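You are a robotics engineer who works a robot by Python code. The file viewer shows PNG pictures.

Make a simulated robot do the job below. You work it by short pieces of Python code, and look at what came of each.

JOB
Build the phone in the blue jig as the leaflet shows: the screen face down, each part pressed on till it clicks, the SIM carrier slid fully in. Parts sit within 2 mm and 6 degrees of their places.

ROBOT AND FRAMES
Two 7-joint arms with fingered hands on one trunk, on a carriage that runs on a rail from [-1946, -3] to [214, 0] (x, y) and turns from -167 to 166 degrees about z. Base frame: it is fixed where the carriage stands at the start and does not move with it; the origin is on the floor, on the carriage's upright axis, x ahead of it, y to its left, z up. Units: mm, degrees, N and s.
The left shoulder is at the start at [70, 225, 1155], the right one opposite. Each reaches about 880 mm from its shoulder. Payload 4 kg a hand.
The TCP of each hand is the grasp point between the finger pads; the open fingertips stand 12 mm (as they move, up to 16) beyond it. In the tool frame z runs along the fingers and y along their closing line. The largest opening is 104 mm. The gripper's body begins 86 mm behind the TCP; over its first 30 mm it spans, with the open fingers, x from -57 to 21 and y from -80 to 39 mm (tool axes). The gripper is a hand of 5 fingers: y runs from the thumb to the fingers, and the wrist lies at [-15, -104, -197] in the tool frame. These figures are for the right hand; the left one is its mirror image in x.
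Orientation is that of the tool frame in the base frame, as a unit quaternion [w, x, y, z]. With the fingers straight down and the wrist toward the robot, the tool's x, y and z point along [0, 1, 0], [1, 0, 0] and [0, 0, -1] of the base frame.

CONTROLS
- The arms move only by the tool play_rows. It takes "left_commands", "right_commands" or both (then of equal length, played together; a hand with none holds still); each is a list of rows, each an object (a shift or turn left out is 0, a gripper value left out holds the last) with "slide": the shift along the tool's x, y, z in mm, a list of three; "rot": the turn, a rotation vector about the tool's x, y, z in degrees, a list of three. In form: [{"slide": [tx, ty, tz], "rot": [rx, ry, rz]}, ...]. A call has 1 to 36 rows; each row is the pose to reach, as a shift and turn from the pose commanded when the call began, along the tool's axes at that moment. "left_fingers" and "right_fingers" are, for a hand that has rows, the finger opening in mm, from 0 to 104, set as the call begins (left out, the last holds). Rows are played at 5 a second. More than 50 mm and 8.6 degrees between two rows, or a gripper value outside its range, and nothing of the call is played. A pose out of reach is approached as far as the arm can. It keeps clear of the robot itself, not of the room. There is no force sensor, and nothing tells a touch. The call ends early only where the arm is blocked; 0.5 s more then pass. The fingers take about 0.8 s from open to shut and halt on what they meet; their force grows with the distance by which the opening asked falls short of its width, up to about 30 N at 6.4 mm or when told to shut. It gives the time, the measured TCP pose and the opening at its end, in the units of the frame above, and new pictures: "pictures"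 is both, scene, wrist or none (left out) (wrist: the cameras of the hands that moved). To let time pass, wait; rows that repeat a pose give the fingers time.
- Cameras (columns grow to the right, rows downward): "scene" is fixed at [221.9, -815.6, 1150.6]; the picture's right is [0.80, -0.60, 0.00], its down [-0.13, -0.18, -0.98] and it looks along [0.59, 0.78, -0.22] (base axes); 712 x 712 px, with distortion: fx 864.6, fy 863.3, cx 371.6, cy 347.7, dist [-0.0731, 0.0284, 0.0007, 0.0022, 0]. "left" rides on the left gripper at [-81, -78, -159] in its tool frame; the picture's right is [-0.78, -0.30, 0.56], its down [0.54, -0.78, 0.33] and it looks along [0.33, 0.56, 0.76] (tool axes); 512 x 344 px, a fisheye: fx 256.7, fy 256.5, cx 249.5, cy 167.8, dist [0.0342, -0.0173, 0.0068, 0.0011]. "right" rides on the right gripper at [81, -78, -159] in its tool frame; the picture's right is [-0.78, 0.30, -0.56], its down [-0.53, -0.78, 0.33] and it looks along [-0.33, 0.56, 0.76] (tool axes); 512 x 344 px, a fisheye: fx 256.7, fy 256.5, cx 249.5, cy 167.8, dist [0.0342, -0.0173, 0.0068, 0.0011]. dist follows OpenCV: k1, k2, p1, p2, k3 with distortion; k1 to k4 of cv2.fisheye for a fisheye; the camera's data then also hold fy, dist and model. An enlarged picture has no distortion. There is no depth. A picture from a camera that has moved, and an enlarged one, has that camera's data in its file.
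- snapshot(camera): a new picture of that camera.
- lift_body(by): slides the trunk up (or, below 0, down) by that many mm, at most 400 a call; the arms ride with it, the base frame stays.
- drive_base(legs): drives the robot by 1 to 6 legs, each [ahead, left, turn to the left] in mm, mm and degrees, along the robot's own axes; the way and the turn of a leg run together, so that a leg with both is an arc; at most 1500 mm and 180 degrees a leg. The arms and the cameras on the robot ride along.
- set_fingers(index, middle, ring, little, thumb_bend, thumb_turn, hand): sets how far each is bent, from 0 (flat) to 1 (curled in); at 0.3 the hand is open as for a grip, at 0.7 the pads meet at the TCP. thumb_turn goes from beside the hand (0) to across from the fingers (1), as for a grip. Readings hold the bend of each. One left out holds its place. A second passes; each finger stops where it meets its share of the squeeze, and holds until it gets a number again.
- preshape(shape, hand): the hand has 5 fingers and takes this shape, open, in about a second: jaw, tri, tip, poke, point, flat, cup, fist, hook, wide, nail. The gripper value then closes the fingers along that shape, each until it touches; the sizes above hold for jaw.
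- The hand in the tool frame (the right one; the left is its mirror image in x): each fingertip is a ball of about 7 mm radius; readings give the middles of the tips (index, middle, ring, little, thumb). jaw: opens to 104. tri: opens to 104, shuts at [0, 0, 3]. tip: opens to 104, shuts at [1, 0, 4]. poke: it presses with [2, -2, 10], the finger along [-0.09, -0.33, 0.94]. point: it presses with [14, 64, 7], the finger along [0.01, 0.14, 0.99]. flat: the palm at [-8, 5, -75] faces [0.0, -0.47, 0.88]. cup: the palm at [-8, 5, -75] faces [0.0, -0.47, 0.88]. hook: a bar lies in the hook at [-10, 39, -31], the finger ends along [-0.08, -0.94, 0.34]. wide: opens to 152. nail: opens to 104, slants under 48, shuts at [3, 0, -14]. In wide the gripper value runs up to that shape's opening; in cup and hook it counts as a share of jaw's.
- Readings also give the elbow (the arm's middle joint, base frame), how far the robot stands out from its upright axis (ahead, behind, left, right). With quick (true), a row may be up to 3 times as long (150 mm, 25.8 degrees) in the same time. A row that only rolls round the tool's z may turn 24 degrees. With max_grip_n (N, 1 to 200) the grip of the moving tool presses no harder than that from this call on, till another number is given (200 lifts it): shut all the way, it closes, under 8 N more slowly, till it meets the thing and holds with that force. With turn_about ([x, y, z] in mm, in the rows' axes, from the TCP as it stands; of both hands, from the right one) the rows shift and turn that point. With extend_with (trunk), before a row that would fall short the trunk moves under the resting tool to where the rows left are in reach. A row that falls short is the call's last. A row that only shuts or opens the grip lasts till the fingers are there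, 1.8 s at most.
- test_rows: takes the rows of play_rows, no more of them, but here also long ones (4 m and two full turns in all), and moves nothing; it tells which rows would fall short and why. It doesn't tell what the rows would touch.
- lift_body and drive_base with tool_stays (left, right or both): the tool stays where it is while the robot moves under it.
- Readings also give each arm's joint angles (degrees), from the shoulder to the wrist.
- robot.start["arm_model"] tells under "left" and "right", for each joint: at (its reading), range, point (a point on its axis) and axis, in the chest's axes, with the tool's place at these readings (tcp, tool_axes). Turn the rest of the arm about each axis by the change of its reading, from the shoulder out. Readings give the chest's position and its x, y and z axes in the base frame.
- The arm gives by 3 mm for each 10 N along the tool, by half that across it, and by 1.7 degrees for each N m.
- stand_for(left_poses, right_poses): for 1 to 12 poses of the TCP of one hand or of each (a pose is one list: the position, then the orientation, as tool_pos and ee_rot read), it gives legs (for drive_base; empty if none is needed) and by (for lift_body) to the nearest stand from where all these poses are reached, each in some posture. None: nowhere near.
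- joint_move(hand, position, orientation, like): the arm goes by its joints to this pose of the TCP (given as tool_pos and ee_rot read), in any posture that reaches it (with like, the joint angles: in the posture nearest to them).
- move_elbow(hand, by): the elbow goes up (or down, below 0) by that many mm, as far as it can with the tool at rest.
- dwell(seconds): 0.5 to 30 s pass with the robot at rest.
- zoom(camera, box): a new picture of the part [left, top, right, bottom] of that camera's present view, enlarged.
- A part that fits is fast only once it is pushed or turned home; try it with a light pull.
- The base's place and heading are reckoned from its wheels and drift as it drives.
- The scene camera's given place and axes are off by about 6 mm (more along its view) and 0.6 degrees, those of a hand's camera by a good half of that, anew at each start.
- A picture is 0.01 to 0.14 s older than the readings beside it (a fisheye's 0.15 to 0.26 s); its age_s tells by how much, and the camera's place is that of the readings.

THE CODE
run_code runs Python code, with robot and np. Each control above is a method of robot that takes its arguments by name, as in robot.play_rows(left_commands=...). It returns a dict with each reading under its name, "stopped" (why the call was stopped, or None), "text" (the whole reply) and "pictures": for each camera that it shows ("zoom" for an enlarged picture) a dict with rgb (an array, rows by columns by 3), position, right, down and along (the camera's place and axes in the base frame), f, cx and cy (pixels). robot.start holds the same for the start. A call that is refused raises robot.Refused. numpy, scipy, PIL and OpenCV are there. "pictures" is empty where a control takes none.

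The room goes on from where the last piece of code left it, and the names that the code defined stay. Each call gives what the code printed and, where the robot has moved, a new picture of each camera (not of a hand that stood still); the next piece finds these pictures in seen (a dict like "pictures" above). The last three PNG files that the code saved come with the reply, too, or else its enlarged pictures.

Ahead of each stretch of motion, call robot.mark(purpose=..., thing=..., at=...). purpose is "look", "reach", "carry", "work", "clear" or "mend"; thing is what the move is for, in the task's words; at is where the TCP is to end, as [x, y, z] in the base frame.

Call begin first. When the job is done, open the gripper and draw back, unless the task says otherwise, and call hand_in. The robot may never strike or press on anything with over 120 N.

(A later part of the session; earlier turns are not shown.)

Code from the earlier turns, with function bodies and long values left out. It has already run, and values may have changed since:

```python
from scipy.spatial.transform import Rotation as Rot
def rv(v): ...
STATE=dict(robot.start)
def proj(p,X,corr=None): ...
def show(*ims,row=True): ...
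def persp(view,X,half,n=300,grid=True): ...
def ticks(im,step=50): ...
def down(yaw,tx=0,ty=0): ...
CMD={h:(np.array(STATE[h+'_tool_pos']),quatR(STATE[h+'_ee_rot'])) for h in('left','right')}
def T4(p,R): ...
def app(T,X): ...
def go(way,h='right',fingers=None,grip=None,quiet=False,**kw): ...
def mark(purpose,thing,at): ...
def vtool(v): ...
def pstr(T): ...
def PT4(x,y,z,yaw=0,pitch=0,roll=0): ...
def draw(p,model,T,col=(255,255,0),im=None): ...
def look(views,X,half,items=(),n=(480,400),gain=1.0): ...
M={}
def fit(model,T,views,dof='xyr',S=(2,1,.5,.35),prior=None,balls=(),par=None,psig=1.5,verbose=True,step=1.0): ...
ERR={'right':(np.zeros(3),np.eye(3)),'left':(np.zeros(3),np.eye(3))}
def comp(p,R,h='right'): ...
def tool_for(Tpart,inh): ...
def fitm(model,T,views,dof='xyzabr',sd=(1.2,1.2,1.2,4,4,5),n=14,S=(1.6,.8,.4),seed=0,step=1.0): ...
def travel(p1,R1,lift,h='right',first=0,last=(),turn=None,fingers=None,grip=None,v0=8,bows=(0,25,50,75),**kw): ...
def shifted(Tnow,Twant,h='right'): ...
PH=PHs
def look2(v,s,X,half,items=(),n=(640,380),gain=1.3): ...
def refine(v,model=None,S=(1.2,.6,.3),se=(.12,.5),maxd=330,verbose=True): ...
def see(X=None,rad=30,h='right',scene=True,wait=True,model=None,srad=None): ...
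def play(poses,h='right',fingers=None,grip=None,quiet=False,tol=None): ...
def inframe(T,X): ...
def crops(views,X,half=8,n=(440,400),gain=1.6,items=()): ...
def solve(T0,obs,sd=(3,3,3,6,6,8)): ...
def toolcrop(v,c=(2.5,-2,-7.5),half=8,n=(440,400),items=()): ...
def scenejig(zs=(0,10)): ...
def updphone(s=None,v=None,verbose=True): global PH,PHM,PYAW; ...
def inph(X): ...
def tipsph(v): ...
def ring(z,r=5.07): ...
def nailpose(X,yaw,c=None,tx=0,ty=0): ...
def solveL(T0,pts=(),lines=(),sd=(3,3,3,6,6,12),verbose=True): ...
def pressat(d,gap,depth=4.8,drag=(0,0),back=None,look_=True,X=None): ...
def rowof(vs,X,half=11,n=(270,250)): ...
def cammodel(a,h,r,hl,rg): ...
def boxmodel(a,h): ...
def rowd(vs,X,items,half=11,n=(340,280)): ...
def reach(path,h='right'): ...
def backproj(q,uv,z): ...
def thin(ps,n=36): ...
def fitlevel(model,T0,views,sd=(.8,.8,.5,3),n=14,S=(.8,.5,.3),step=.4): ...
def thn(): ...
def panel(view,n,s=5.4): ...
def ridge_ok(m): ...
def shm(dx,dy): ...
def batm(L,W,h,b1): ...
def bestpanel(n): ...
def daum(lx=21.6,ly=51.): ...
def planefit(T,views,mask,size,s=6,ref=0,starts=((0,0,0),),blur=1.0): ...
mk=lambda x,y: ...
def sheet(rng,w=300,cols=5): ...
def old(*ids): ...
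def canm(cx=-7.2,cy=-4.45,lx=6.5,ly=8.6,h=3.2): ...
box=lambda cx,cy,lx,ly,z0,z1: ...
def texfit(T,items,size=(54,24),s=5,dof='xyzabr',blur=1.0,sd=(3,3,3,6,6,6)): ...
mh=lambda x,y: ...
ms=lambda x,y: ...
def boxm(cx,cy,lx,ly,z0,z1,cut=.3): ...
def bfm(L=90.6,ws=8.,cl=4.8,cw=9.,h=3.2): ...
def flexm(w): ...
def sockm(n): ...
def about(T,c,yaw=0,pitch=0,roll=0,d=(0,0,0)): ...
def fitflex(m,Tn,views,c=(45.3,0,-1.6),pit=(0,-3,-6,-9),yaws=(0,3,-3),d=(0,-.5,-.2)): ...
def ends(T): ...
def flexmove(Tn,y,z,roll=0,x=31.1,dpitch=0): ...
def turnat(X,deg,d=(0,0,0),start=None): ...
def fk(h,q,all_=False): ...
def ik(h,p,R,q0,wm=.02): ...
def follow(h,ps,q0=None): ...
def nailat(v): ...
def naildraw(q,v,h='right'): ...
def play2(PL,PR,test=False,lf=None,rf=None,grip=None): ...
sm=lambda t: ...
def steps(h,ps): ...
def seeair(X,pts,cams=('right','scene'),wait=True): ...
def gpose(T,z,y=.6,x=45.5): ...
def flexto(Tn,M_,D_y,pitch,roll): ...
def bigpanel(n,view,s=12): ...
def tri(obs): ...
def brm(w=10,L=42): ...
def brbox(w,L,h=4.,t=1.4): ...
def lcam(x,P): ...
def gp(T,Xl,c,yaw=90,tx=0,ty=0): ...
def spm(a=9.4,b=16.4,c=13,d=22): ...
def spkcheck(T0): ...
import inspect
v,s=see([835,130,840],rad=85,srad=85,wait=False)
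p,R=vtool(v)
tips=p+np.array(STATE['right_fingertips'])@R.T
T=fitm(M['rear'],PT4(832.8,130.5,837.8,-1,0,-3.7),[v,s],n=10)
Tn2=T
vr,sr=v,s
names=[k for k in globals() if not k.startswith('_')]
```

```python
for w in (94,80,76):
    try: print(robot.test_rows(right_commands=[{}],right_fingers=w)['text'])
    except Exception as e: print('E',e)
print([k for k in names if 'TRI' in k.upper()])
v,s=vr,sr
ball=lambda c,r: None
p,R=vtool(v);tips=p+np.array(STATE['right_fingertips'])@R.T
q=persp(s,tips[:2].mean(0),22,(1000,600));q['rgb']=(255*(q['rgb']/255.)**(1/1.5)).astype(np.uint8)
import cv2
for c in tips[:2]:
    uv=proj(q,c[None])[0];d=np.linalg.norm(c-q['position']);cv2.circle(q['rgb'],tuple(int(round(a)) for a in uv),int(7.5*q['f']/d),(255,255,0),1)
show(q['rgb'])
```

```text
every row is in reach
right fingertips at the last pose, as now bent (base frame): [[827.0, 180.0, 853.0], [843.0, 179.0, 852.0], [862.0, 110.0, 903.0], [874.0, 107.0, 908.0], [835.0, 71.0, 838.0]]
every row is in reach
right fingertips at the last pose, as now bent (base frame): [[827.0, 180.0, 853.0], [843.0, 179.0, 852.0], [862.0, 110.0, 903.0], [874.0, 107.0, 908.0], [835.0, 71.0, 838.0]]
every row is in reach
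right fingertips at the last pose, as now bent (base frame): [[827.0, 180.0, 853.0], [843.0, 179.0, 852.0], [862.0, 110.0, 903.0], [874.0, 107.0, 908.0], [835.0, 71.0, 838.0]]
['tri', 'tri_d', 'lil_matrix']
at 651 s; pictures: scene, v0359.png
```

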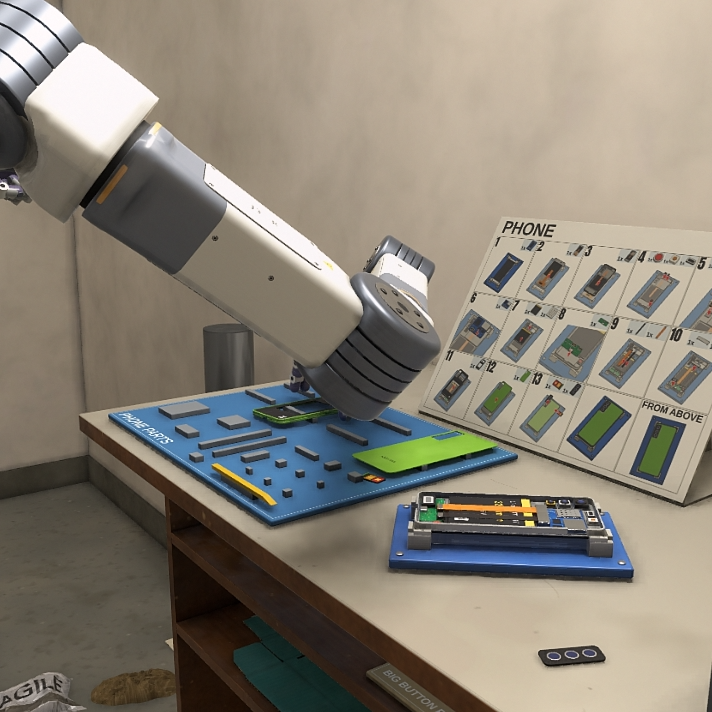

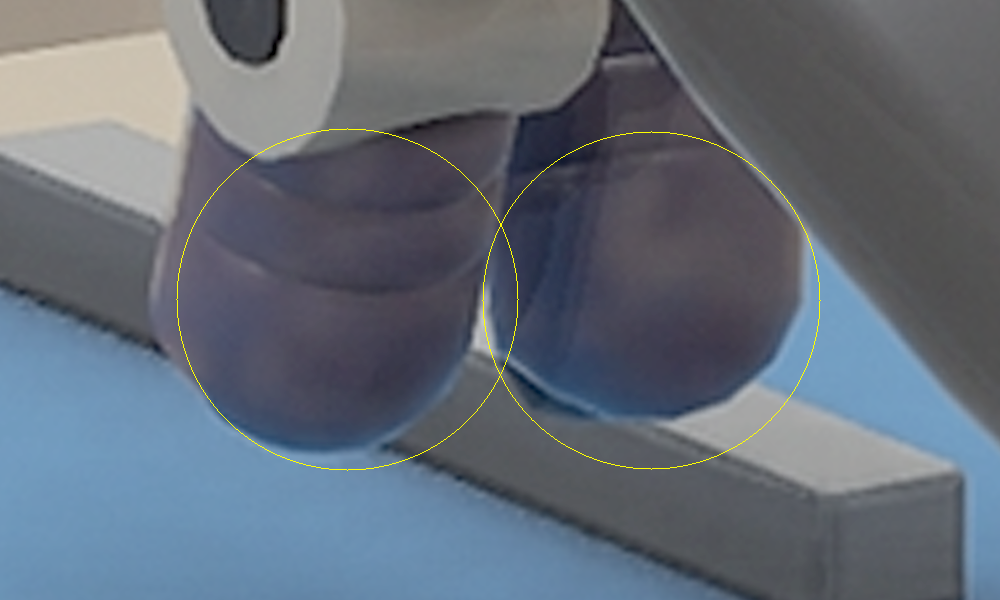

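```python
Rg=down(90,0,0)
pw=np.array([833.7,131.8,827.3+7.5+3.5+1.2])
ERR['right']=(np.array([0.3,0.0,-0.6]),np.eye(3))
pc,Rc=comp(pw,Rg)
mark('mend','rear frame',pw)
p,R=CMD['right']
go([((p+pc)/2+[0,1.0,0.5],down(90,-4,0),3.5),(pc,Rc,2.5)],fingers=88,wmax=3)
v,s=see([835,135,838],rad=70,srad=70)
T=fit(M['rear'],Tn2,[v,s],'xyzabr',S=(1,.5,.3),balls=v['balls'])
def balldraw(v,views,idx=(0,1),half=22,n=(680,460),r=7.5,gain=1.5,items=()):
    p,R=vtool(v);tips=p+np.array(v['state'][v['cam']+'_fingertips'])@R.T;out=[];Q=[]
    for w_ in views:
        q=persp(w_,tips[list(idx)].mean(0),half,n);q['rgb']=(255*(q['rgb']/255.)**(1/gain)).astype(np.uint8)
        for c in tips[list(idx)]:
            uv=proj(q,c[None])[0];d=np.linalg.norm(c-q['position']);cv2.circle(q['rgb'],tuple(int(round(a)) for a in uv),int(round(r*q['f']/d)),(255,255,0),1)
        for it in items: draw(q,it[0],it[1],(0,255,255))
        out.append(ticks(q['rgb']));Q.append(q)
    show(*out);return Q,tips
Q,tips=balldraw(v,[v,s]);print(tips[[0,1,4]]);print(app(np.linalg.inv(T),tips[[0,1,4]]))
```

```text
t 652.5 right at [832.8 131.9 840.6] err [-0.6  0.1  0.5] rot err [-0.   -0.23  0.  ] w 89.2 tips [8.8, 51.2, 4.1] [1.0, -52.7, 3.6]
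edges 642 in 480 marks 4 e [ 0.04 -0.01 -0.    1.84 -0.23 -0.68]
tool [834.58 131.24 839.35] err [ 1.18 -0.56 -0.75] rot [ 0.15 -0.23  0.01] w 89.2 [[8.8, 51.2, 4.1], [1.0, -52.7, 3.6]]
fit p [833.70 131.44 837.74] yaw 0.1 pitch -0.0 roll -3.8 pts [442, 522] in [424, 330] med 0.05 
[[825.79 182.45 835.34]
 [843.89 182.15 835.62]
 [833.6   78.55 835.6 ]]
[[ -7.85  51.06   1.02]
 [ 10.25  50.72   1.26]
 [ -0.17 -52.63  -5.67]]
at 653 s; pictures: scene, right, v0360.png
```

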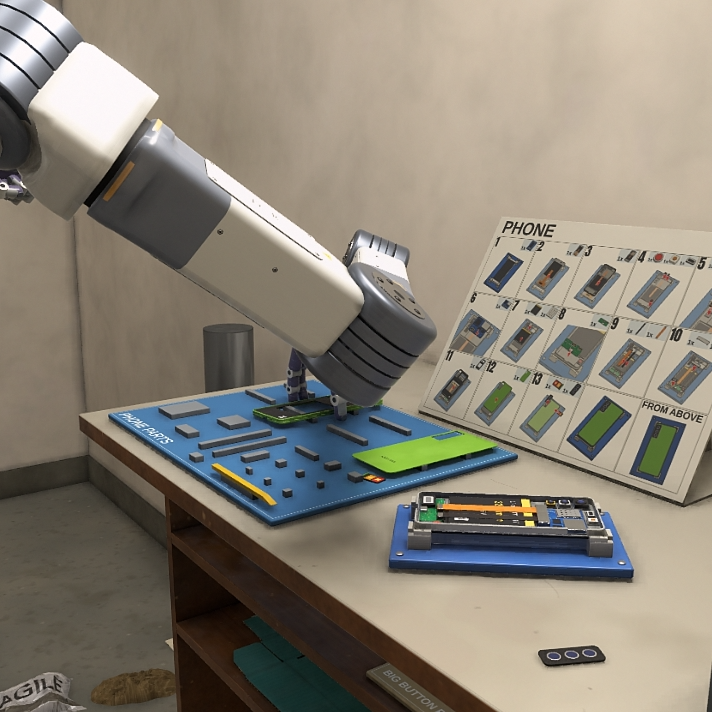

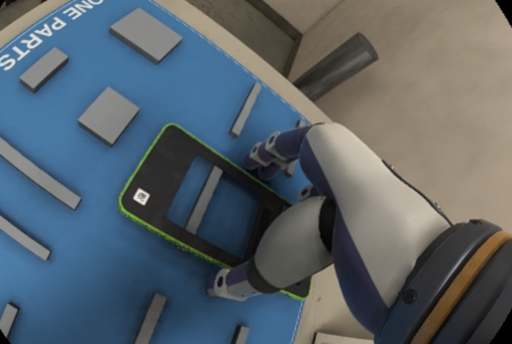

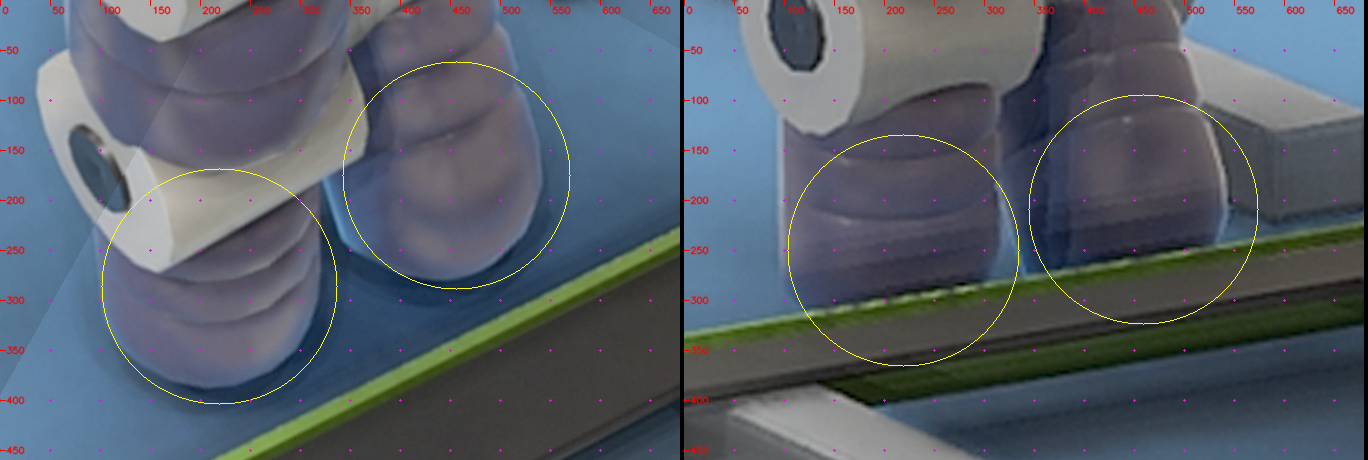

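```python
p,R=CMD['right']
pc=p+[-0.6,0.8,-0.8];Rc=down(90,1.6,0)
mark('mend','rear frame',pc)
go([(pc,Rc,1.2)],quiet=True)
play([CMD['right']]*2,fingers=0,grip=4.5,quiet=True)
v,s=see([835,135,838],rad=70,srad=70)
T=fit(M['rear'],T,[v,s],'xyzabr',S=(1.6,.8,.4,.3),balls=v['balls'])
Q,tips=balldraw(v,[v,s],r=7,items=[(M['rear'],T)]);print(tips[[0,1,4]]);print(app(np.linalg.inv(T),tips[[0,1,4]]))
Q,tips=balldraw(v,[v,s],idx=(4,),r=7.5,items=[(M['rear'],T)])
```

```text
edges 648 in 480 marks 5 e [ 0.04  0.    0.01  1.1   0.37 -0.45]
tool [833.47 132.93 839.54] err [0.67 0.33 0.24] rot [ 0.09 -0.18  0.03] w 76.4 [[8.6, 46.9, 4.6], [0.3, -42.1, 2.5]]
fit p [833.50 131.51 838.24] yaw 1.3 pitch 0.1 roll -2.6 pts [204, 435] in [142, 274] med 0.08 
[[824.87 179.68 833.68]
 [842.66 181.43 834.99]
 [833.19  90.77 838.14]]
[[ -7.51  48.52  -2.38]
 [ 10.32  49.78  -0.99]
 [ -1.26 -40.67  -1.95]]
at 656 s; pictures: scene, right, v0361.png, v0362.png
```

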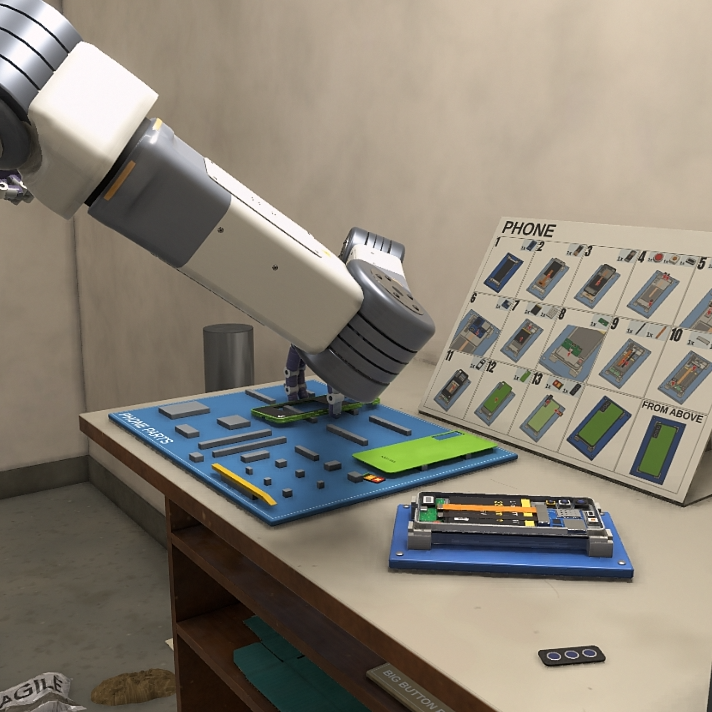

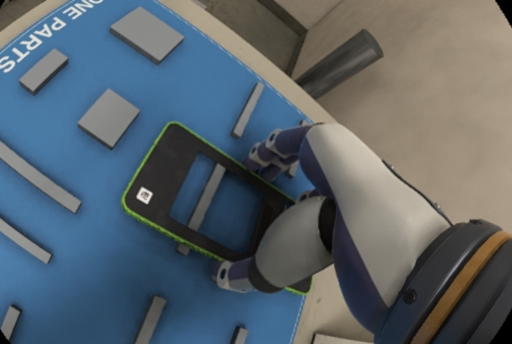

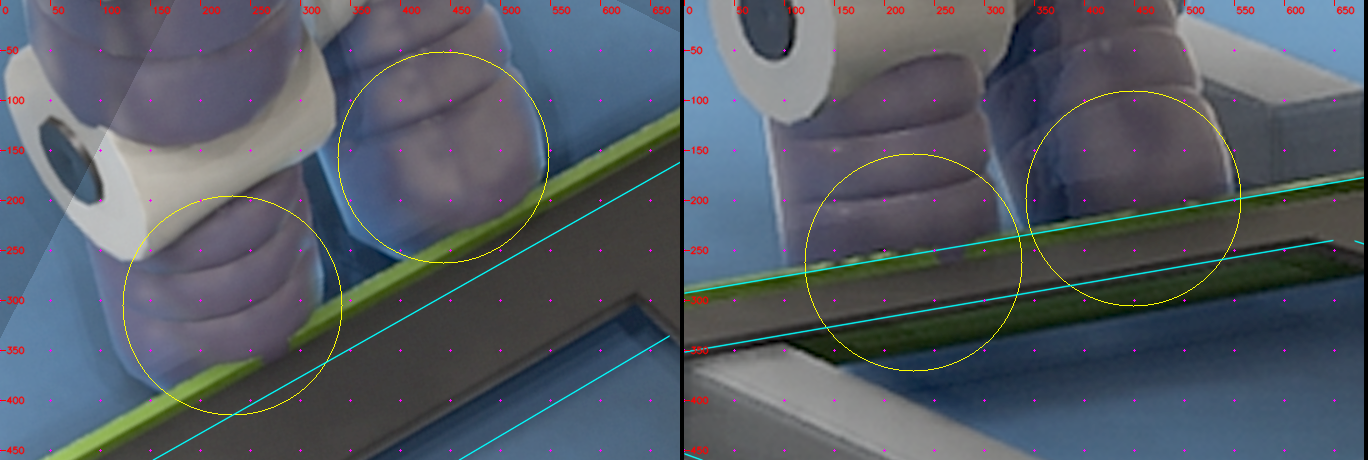

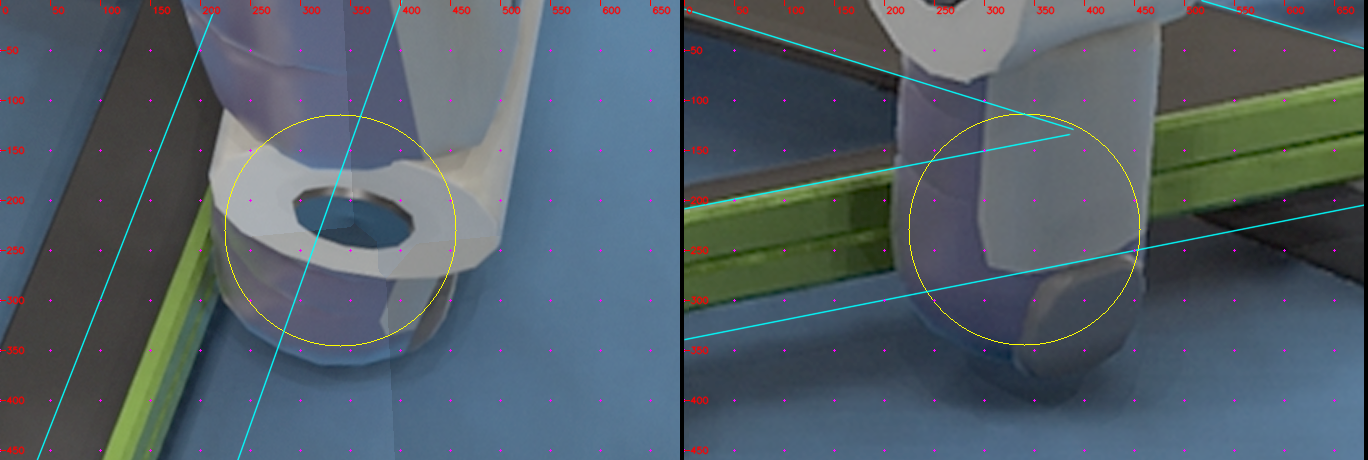

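```python
T=fitm(M['rear'],PT4(833.5,136,837.3,1.3,0,-3.5),[v,s],n=10)
Tn3=T
Q,tips=balldraw(v,[v,s],r=7,items=[(M['rear'],T)]);print(tips[[0,1,4]]);print(app(np.linalg.inv(T),tips[[0,1,4]]))
print(app(T,[[0,38.7,.86],[0,38.7,-5.4],[0,-38.7,.86],[0,-38.7,-5.4]]))
look2(v,s,[825,135,838],70,[(M['rear'],T)],n=(680,480))
```

```text
scores [715, 522, 428, 414, 412]
fit p [833.55 136.39 837.56] yaw 1.0 pitch -0.0 roll -3.8 pts [419, 527] in [399, 293] med 0.06 
[[824.87 179.68 833.68]
 [842.66 181.43 834.99]
 [833.19  90.77 838.14]]
[[ -7.89  43.61  -1.01]
 [  9.94  44.93   0.38]
 [ -1.19 -45.54  -2.42]]
[[832.84 175.06 835.87]
 [832.85 174.64 829.62]
 [834.25  97.84 840.97]
 [834.26  97.42 834.72]]
at 656 s; pictures: v0363.png, v0364.png
```

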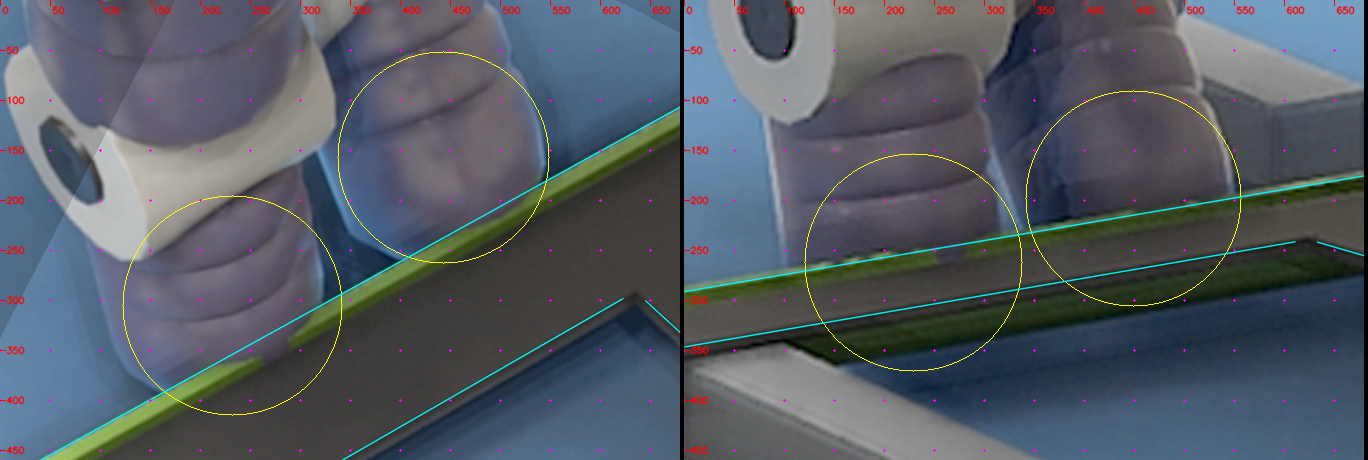

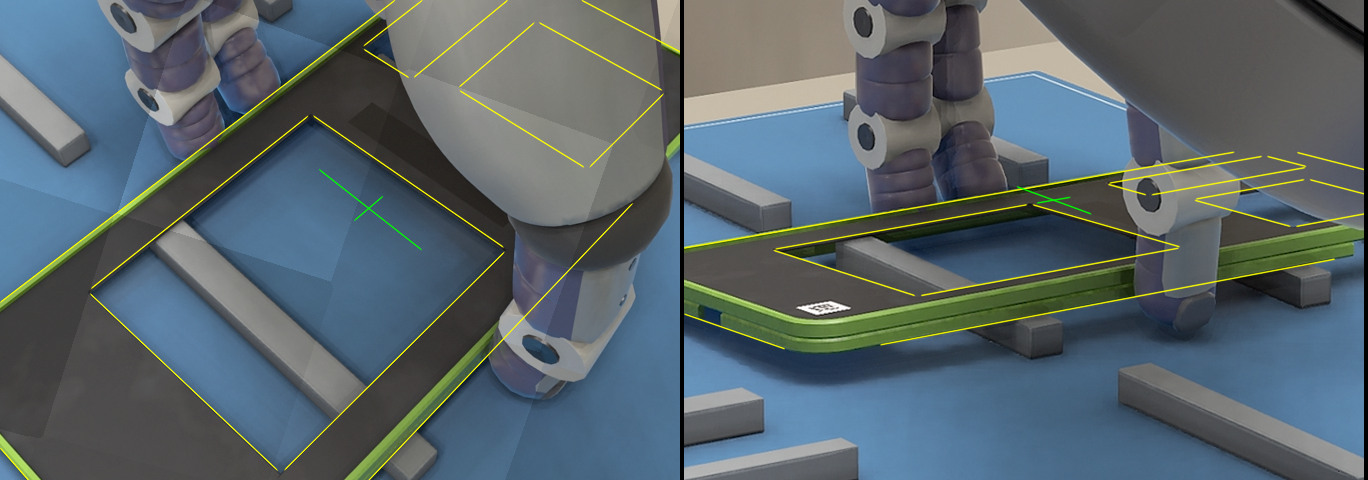

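```python
p,R=CMD['right']
Tw=PT4(833.5,134,853,0,0,0)
p3,R3=shifted(Tn3,Tw)
pm,Rm=shifted(Tn3,PT4(833.55,136.4,841.5,1.0,0,-2.0))
mark('carry','rear frame',app(PH,[0,0,10]))
go([(pm,Rm,1.4),(p3,R3,4)],wmax=1.5)
v,s=see([835,135,853],rad=80,srad=80)
T=fitm(M['rear'],Tw,[v,s],n=6);Tn4=T
Q,tips=balldraw(v,[v,s],r=7,items=[(M['rear'],T)]);print(app(np.linalg.inv(T),tips[[0,1,4]]))
look2(v,s,[825,135,853],70,[(M['rear'],T)],n=(680,480))
```

```text
t 657.7 right at [832.6 129.9 855.3] err [-0.09 -0.22  0.81] rot err [-0.35 -0.08  0.01] w 76.8 tips [9.1, 45.8, 3.6] [-0.3, -42.9, 4.3]
edges 705 in 543 marks 5 e [ 0.03 -0.02  0.07  0.82 -0.01 -0.86]
tool [833.53 130.22 854.31] err [ 0.85  0.1  -0.18] rot [-0.33 -0.11  0.07] w 76.8 [[9.1, 45.8, 3.6], [-0.3, -42.9, 4.3]]
scores [720, 719, 518, 482, 259]
fit p [833.41 133.07 852.01] yaw -0.6 pitch -0.6 roll 0.0 pts [417, 464] in [404, 328] med 0.03 
[[ -8.62  43.11   0.26]
 [  9.9   44.76   0.83]
 [  0.12 -45.58  -3.37]]
at 658 s; pictures: scene, right, v0365.png, v0366.png
```

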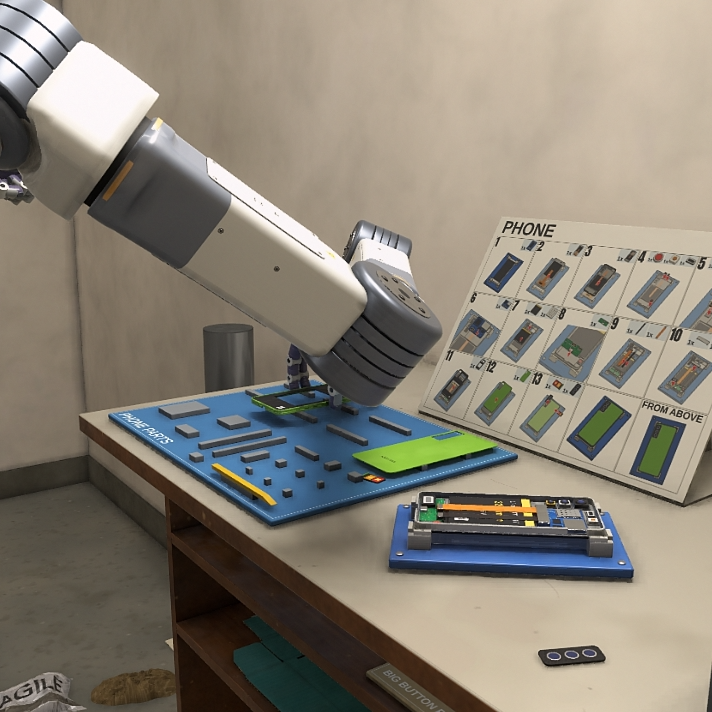

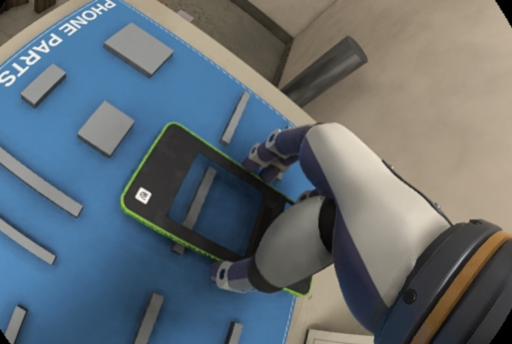

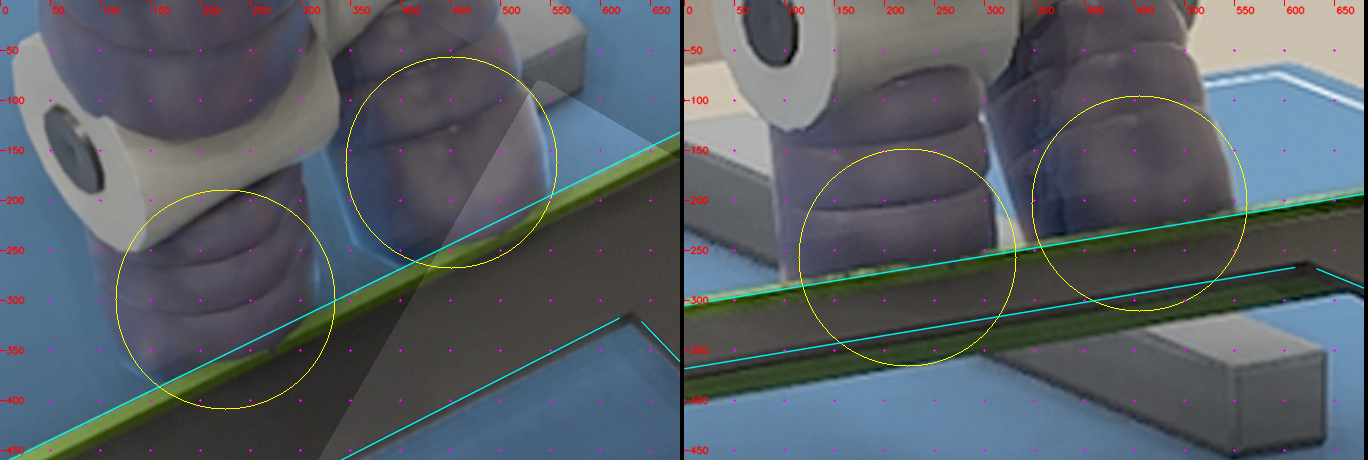

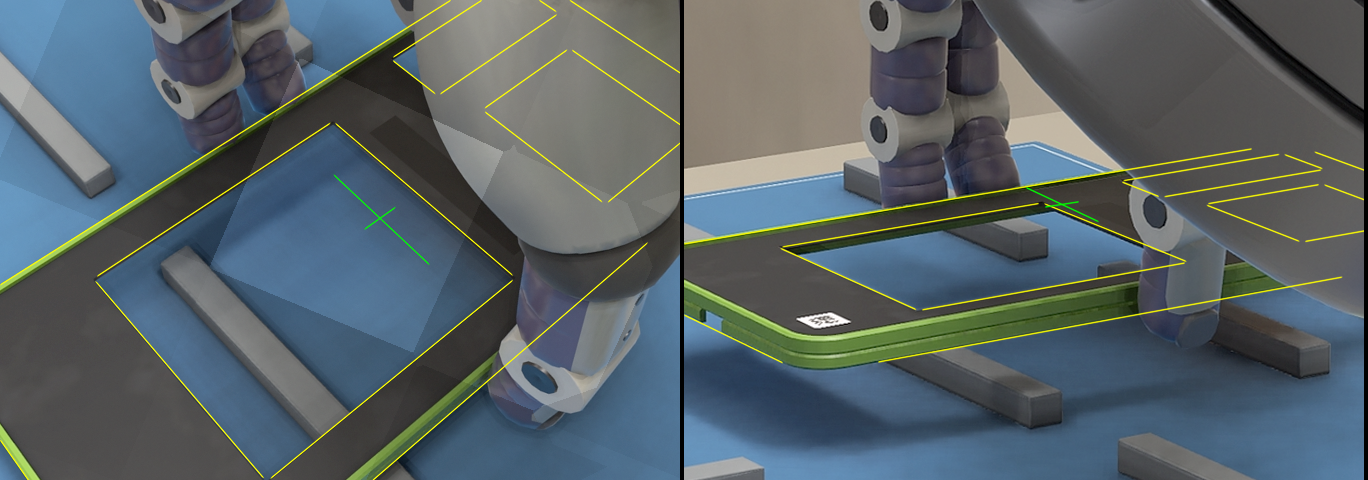

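```python
Tw=PT4(833.5,129.0,841.6,0,0,0)
pm,Rm=shifted(Tn4,PT4(833.5,129.0,846,0,0,0))
p3,R3=shifted(Tn4,Tw)
mark('mend','rear frame',p3)
go([(pm,Rm,3.5),(p3,R3,2.2)],wmax=1.5)
v,s=see([835,130,841],rad=80,srad=80)
T=fitm(M['rear'],Tw,[v,s],n=5);Tn5=T
Q,tips=balldraw(v,[v,s],r=7,items=[(M['rear'],T)]);print(app(np.linalg.inv(T),tips[[0,1,4]]))
print(app(T,[[-31,38.7,-5.4],[35,38.7,-5.4],[-31,-38.7,-5.4],[35,-38.7,-5.4]]))
look2(v,s,[820,130,841],60,[(M['rear'],T)],n=(680,480))
```

```text
t 659.6 right at [834.2 125.8 843.5] err [ 1.36 -0.24 -0.59] rot err [-0.11 -0.34  0.01] w 76.8 tips [9.1, 45.8, 3.6] [-0.3, -42.9, 4.3]
edges 695 in 543 marks 5 e [-0.05 -0.06  0.01  0.03 -0.53 -0.66]
tool [833.88 125.59 843.09] err [ 1.04 -0.46 -0.99] rot [-0.02 -0.35 -0.01] w 76.8 [[9.1, 45.8, 3.6], [-0.3, -42.9, 4.3]]
scores [645, 600, 410, 370, 287]
fit p [833.67 128.43 840.81] yaw -0.0 pitch -0.1 roll 0.3 pts [418, 474] in [365, 244] med 0.07 
[[ -8.56  43.13   0.25]
 [  9.96  44.76   0.87]
 [  0.14 -45.57  -3.39]]
[[802.71 167.18 835.56]
 [868.71 167.14 835.67]
 [802.66  89.78 835.16]
 [868.66  89.74 835.27]]
at 660 s; pictures: scene, right, v0367.png, v0368.png
```

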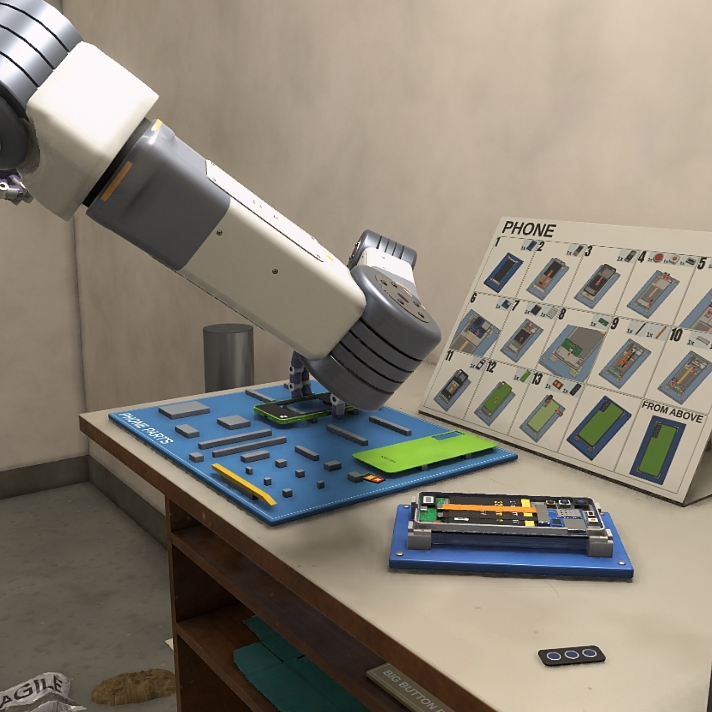

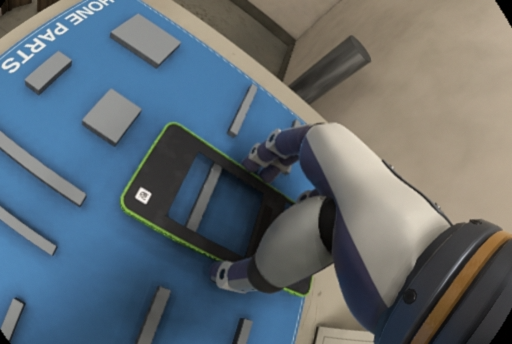

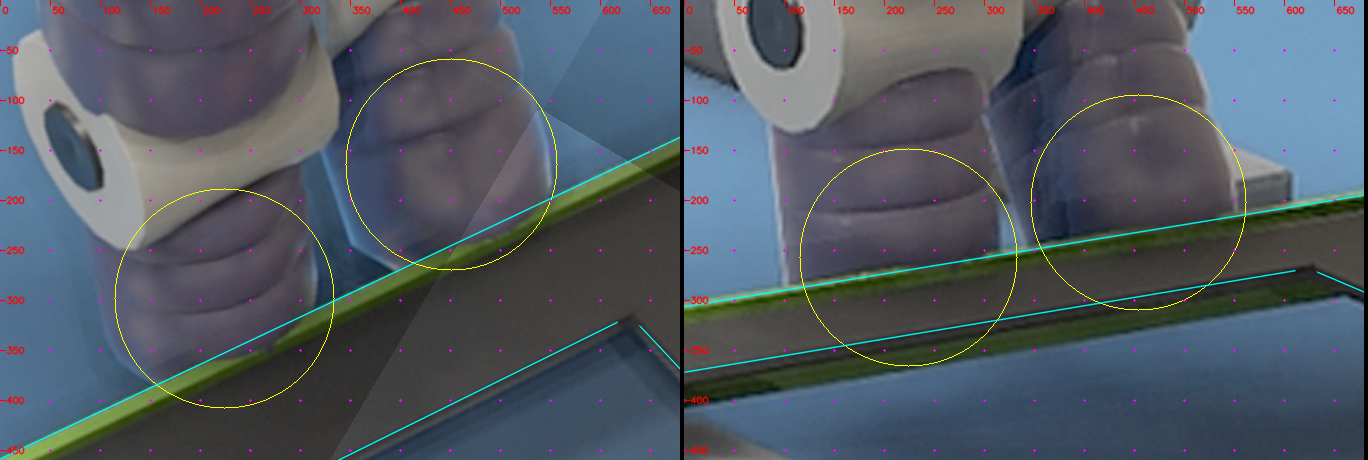

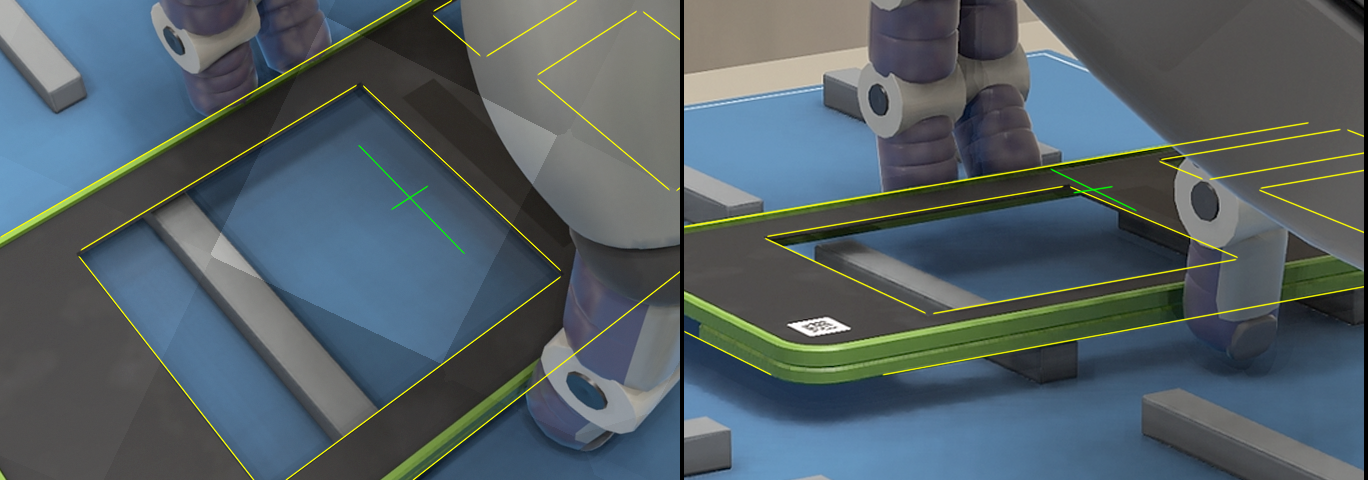

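```python
p,R=CMD['right']
pa=p+[0,0.3,-0.9]
mark('mend','rear frame',pa+[0,0,-2])
go([(pa,R,1.0)],quiet=True)
th=pa+R@np.array([-0.3,-42.9,4.3])
Rx=rv([-2.4,0,0])
pb=th+Rx@(pa-th);Rb=Rx@R
print(pb-pa,(pb+Rb@[9,45.8,3.6])-(pa+R@[9,45.8,3.6]))
go([(pb,Rb,0.7)],grip=2,quiet=True)
v,s=see([835,130,841],rad=80,srad=80)
T=fitm(M['rear'],PT4(833.67,128.8,840.1,0,0,0),[v,s],n=5);Tn6=T
Q,tips=balldraw(v,[v,s],r=7,items=[(M['rear'],T)]);print(app(np.linalg.inv(T),tips[[0,1,4]]))
look2(v,s,[820,130,841],60,[(M['rear'],T)],n=(680,480))
```

```text
[ 0.    0.21 -1.79] [ 0.    0.1  -3.72]
edges 700 in 560 marks 5 e [-0.06  0.01 -0.02  0.39  0.45 -1.02]
tool [834.19 126.1  840.96] err [ 1.35 -0.45 -0.43] rot [0.12 0.   0.04] w 74.3 [[7.2, 45.2, 4.2], [-0.5, -43.3, 3.3]]
scores [697, 458, 415, 355, 319]
fit p [834.20 128.56 840.27] yaw 0.2 pitch 0.0 roll -0.6 pts [419, 508] in [367, 306] med 0.06 
[[ -6.8   42.84  -3.03]
 [  9.72  44.47  -2.81]
 [ -0.02 -45.74  -3.04]]
at 662 s; pictures: scene, v0369.png, v0370.png
```

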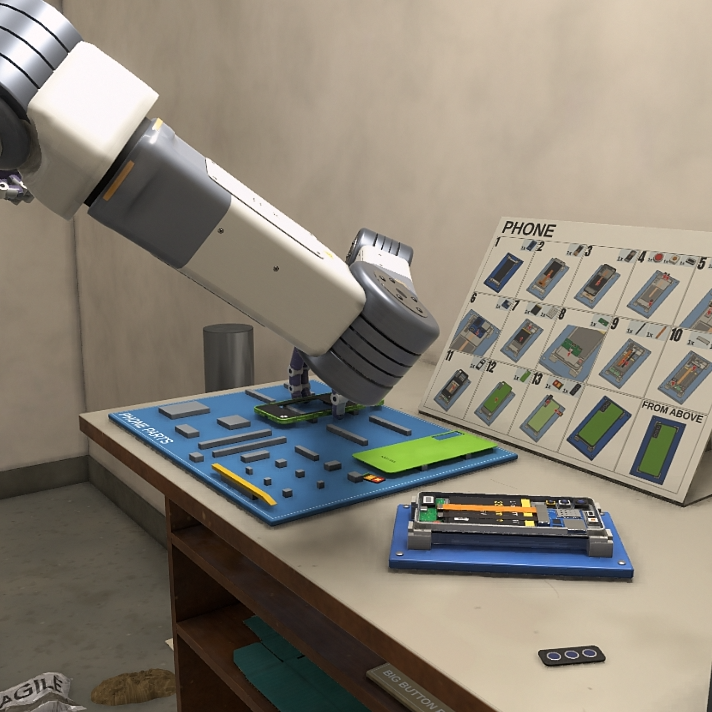

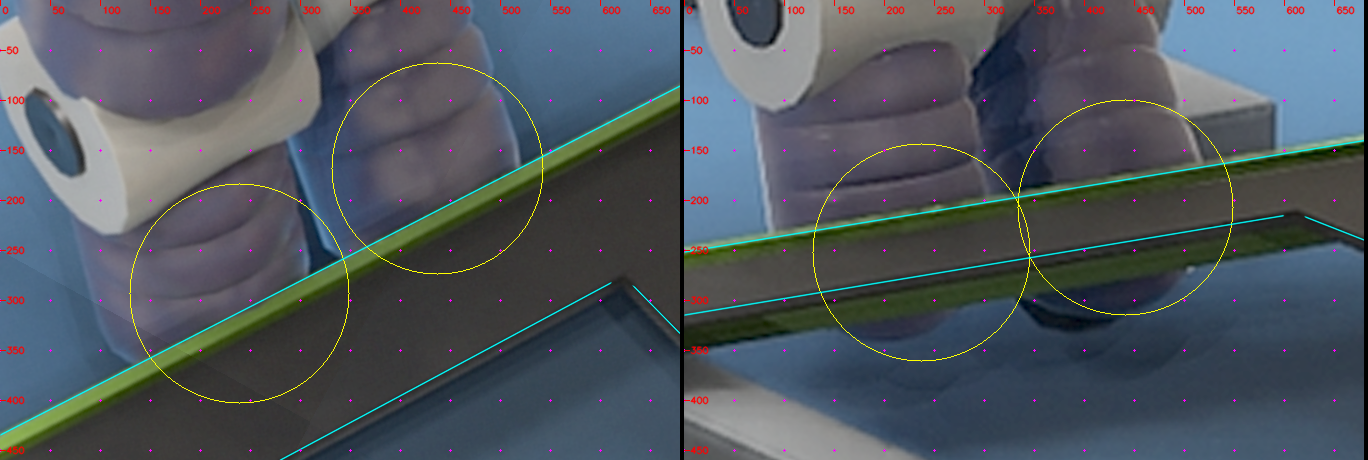

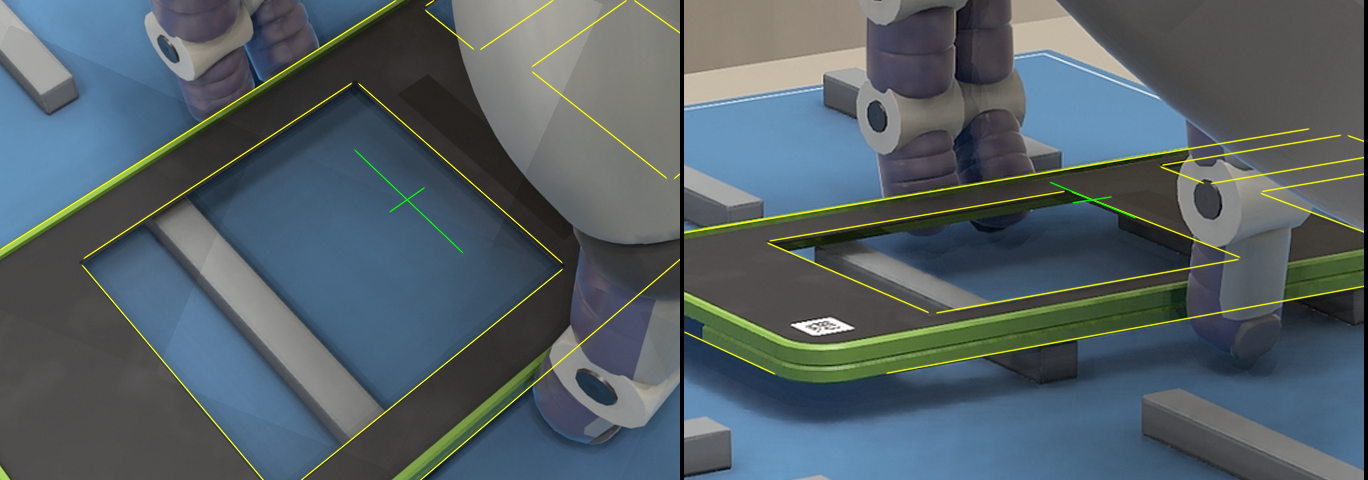

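```python
p,R=vtool(v);INH=np.linalg.inv(T4(p,R))@Tn6
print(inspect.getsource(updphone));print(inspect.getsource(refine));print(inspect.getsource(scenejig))
Tw=PH@PT4(0,0,7+13,0,0,0)
ERR['right']=(np.array([-0.3,0.2,-0.8]),np.eye(3))
pt,Rt=comp(*tool_for(Tw,INH))
mark('carry','rear frame',pt)
play([CMD['right']]*2,grip=5.5,quiet=True)
travel(pt+[0,0,14],Rt,35,first=14,v0=3.5,last=[(pt,Rt,5)],vmax=26)
v,s=see(app(PH,[0,0,14]),rad=85,srad=90)
T=fitm(M['rear'],Tw,[v,s],n=6);Tn7=T
print(pstr(np.linalg.inv(PH)@T))
look2(v,s,app(PH,[0,0,14]),95,[(M['rear'],T)],n=(680,480))
```

```text
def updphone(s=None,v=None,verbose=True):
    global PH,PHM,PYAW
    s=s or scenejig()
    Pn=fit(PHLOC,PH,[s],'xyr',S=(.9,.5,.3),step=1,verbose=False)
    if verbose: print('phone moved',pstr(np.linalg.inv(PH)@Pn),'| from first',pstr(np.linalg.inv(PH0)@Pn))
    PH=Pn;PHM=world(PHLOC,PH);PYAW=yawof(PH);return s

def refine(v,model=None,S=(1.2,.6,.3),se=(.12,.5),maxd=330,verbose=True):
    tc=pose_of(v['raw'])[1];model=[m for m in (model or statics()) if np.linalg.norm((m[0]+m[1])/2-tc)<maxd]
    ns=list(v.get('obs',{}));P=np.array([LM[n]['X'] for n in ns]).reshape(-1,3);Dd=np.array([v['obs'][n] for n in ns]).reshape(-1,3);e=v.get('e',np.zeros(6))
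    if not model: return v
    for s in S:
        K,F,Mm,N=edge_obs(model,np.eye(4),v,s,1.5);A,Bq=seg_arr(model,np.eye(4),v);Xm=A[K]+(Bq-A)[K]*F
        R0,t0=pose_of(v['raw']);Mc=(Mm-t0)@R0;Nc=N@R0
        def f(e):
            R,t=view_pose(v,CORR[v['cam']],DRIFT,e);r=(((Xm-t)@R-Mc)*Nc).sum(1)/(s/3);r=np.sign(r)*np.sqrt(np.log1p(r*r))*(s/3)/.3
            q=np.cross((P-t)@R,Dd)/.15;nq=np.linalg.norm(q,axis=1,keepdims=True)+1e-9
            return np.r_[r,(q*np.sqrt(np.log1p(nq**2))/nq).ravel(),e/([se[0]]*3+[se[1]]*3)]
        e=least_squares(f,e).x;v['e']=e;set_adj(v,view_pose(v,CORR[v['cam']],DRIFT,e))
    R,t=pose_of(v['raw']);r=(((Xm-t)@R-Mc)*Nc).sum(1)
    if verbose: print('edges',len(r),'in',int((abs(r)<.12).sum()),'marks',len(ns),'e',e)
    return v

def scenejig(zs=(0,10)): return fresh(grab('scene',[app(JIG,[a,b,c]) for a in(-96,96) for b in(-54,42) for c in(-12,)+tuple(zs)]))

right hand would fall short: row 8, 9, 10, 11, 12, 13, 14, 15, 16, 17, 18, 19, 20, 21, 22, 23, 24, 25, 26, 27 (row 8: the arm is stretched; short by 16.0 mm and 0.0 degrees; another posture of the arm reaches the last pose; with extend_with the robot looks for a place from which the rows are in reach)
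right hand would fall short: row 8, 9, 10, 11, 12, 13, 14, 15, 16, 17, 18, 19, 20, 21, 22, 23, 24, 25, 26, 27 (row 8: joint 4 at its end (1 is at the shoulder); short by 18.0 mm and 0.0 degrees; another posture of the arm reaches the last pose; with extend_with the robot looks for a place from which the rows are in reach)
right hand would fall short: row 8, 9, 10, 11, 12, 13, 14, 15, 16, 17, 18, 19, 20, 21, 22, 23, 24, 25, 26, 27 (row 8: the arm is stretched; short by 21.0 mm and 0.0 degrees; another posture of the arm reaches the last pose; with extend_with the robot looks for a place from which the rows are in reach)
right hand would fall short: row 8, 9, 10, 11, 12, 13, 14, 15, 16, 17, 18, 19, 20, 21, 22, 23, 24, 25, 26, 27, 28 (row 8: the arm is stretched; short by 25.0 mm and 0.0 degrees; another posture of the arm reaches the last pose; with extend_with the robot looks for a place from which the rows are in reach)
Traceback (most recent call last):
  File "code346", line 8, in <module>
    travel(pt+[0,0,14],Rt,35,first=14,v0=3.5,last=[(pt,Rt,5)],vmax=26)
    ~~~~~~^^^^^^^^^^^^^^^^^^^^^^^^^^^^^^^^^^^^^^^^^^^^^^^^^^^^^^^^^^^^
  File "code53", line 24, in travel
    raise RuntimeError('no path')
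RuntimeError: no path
at 663 s; pictures: scene
```

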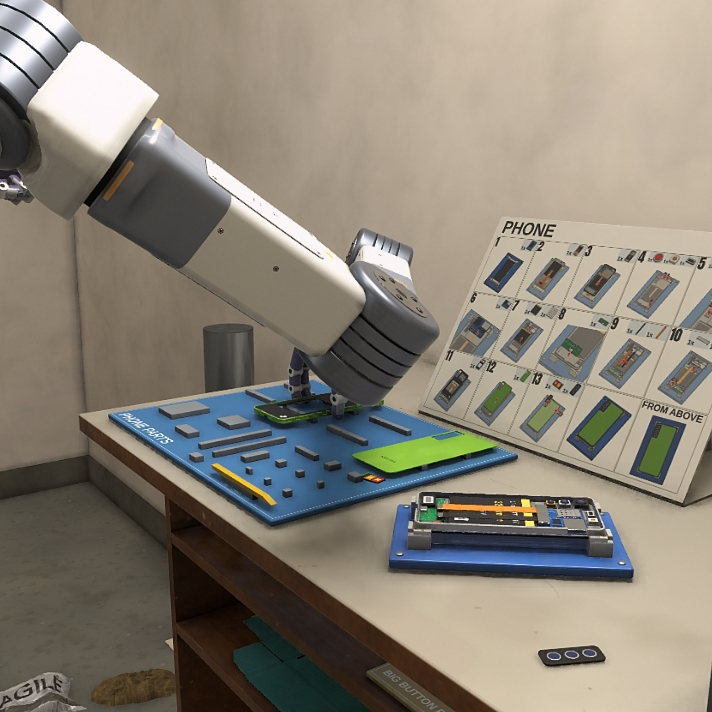

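```python
print({k:STATE[k] for k in STATE if 'right' in k or 'chest' in k})
print(pt,Rot.from_matrix(Rt@down(48,0,0).T).as_rotvec(degrees=True))
print([ (j['at'],j['range']) for j in robot.start['arm_model']['right']['joints']] if 'joints' in robot.start['arm_model']['right'] else robot.start['arm_model']['right'])
```

```text
{'right_tool_pos': [832.9, 126.2, 841.5], 'right_ee_rot': [-0.006, 0.004, 1.0, 0.0], 'right_grip_width': 73.1, 'right_shape': 'tri', 'right_bend': [0.4, 0.4, 1.0, 1.0, 0.44, 0.99], 'right_fingertips': [[9.3, 46.6, 4.1], [-9.3, 47.0, 3.8], [-25.1, -5.6, -62.6], [-36.5, -7.4, -69.0], [0.0, -42.3, 2.9]], 'right_joint angles': [41.4, 36.5, -40.1, 80.5, -106.9, 67.0, 141.8], 'right_elbow': [652.5, -229.9, 1015.9], 'chest position': [212.5, 0.8, 1215.6], 'chest axes': [[0.8673, 0.4978, 0.0001], [-0.4978, 0.8673, 0.0], [-0.0001, 0.0, 1.0]], "right joints allow a turn about the tool's z of": [40.0, -100.0], 'right hand out of reach, approached as far as the arm can': 'row 1 (row 1: joint 4 at its end (1 is at the shoulder); short by 6.0 mm and 0.0 degrees)'}
[ 750.18 -306.22  869.74] [ 0.84  0.14 -0.56]
{'at': [81.29, 55.3, -40.46, 112.67, -109.47, 107.15, -136.5], 'range': [[-66.0, 170.0], [-23.0, 147.0], [-147.0, 147.0], [2.0, 144.0], [-164.0, 164.0], [-115.0, 115.0], [-172.0, 172.0]], 'point': [[70.0, -155.0, 0.0], [70.0, -225.0, 0.0], [127.4, -308.9, -8.8], [274.2, -497.1, -15.9], [328.0, -442.1, 54.5], [409.8, -299.0, 196.5], [442.9, -299.0, 152.6]], 'axis': [[0.0, -1.0, 0.0], [-0.1514, 0.0, -0.9885], [0.5627, -0.8221, -0.0862], [-0.5201, -0.4332, 0.7361], [0.3759, 0.6578, 0.6527], [-0.5498, 0.7253, -0.4143], [0.6019, 0.0, -0.7986]], 'slides': [False, False, False, False, False, False, False], 'tcp': [514.3, -284.0, -0.7], 'tool_axes': [[0.0, 1.0, 0.0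], [1.0, 0.0, 0.0001], [0.0001, 0.0, -1.0]]}
at 663 s; pictures: none, as the robot has not moved
```

```python
mark('carry','rear frame',pt)
travel(pt+[0,0,12],Rt,895,first=14,v0=3.5,last=[(pt,Rt,5)],vmax=26)
v,s=see(app(PH,[0,0,14]),rad=85,srad=90)
T=fitm(M['rear'],Tw,[v,s],n=6);Tn7=T
print(pstr(np.linalg.inv(PH)@T))
look2(v,s,app(PH,[0,0,14]),95,[(M['rear'],T)],n=(680,480))
```

```text
t 668.7 right at [ 749.2 -306.   871.1] err [-0.98  0.22  1.36] rot err [-0.04  0.04  0.11] w 73.3 tips [9.3, 46.6, 4.1] [0.0, -42.3, 2.9]
edges 494 in 238 marks 29 e [-0.06  0.03  0.01  0.39 -0.9  -0.41]
tool [ 750.32 -306.41  870.45] err [ 0.14 -0.19  0.71] rot [-0.06  0.1   0.17] w 73.3 [[9.3, 46.6, 4.1], [0.0, -42.3, 2.9]]
scores [654, 619, 443, 377, 347]
fit p [752.17 -304.02 868.84] yaw -42.0 pitch 1.2 roll -0.4 pts [404, 745] in [161, 433] med 0.11 
p [0.34 0.54 20.57] yaw -0.0 pitch 1.2 roll -0.4
at 669 s; pictures: scene, right, v0371.png
```

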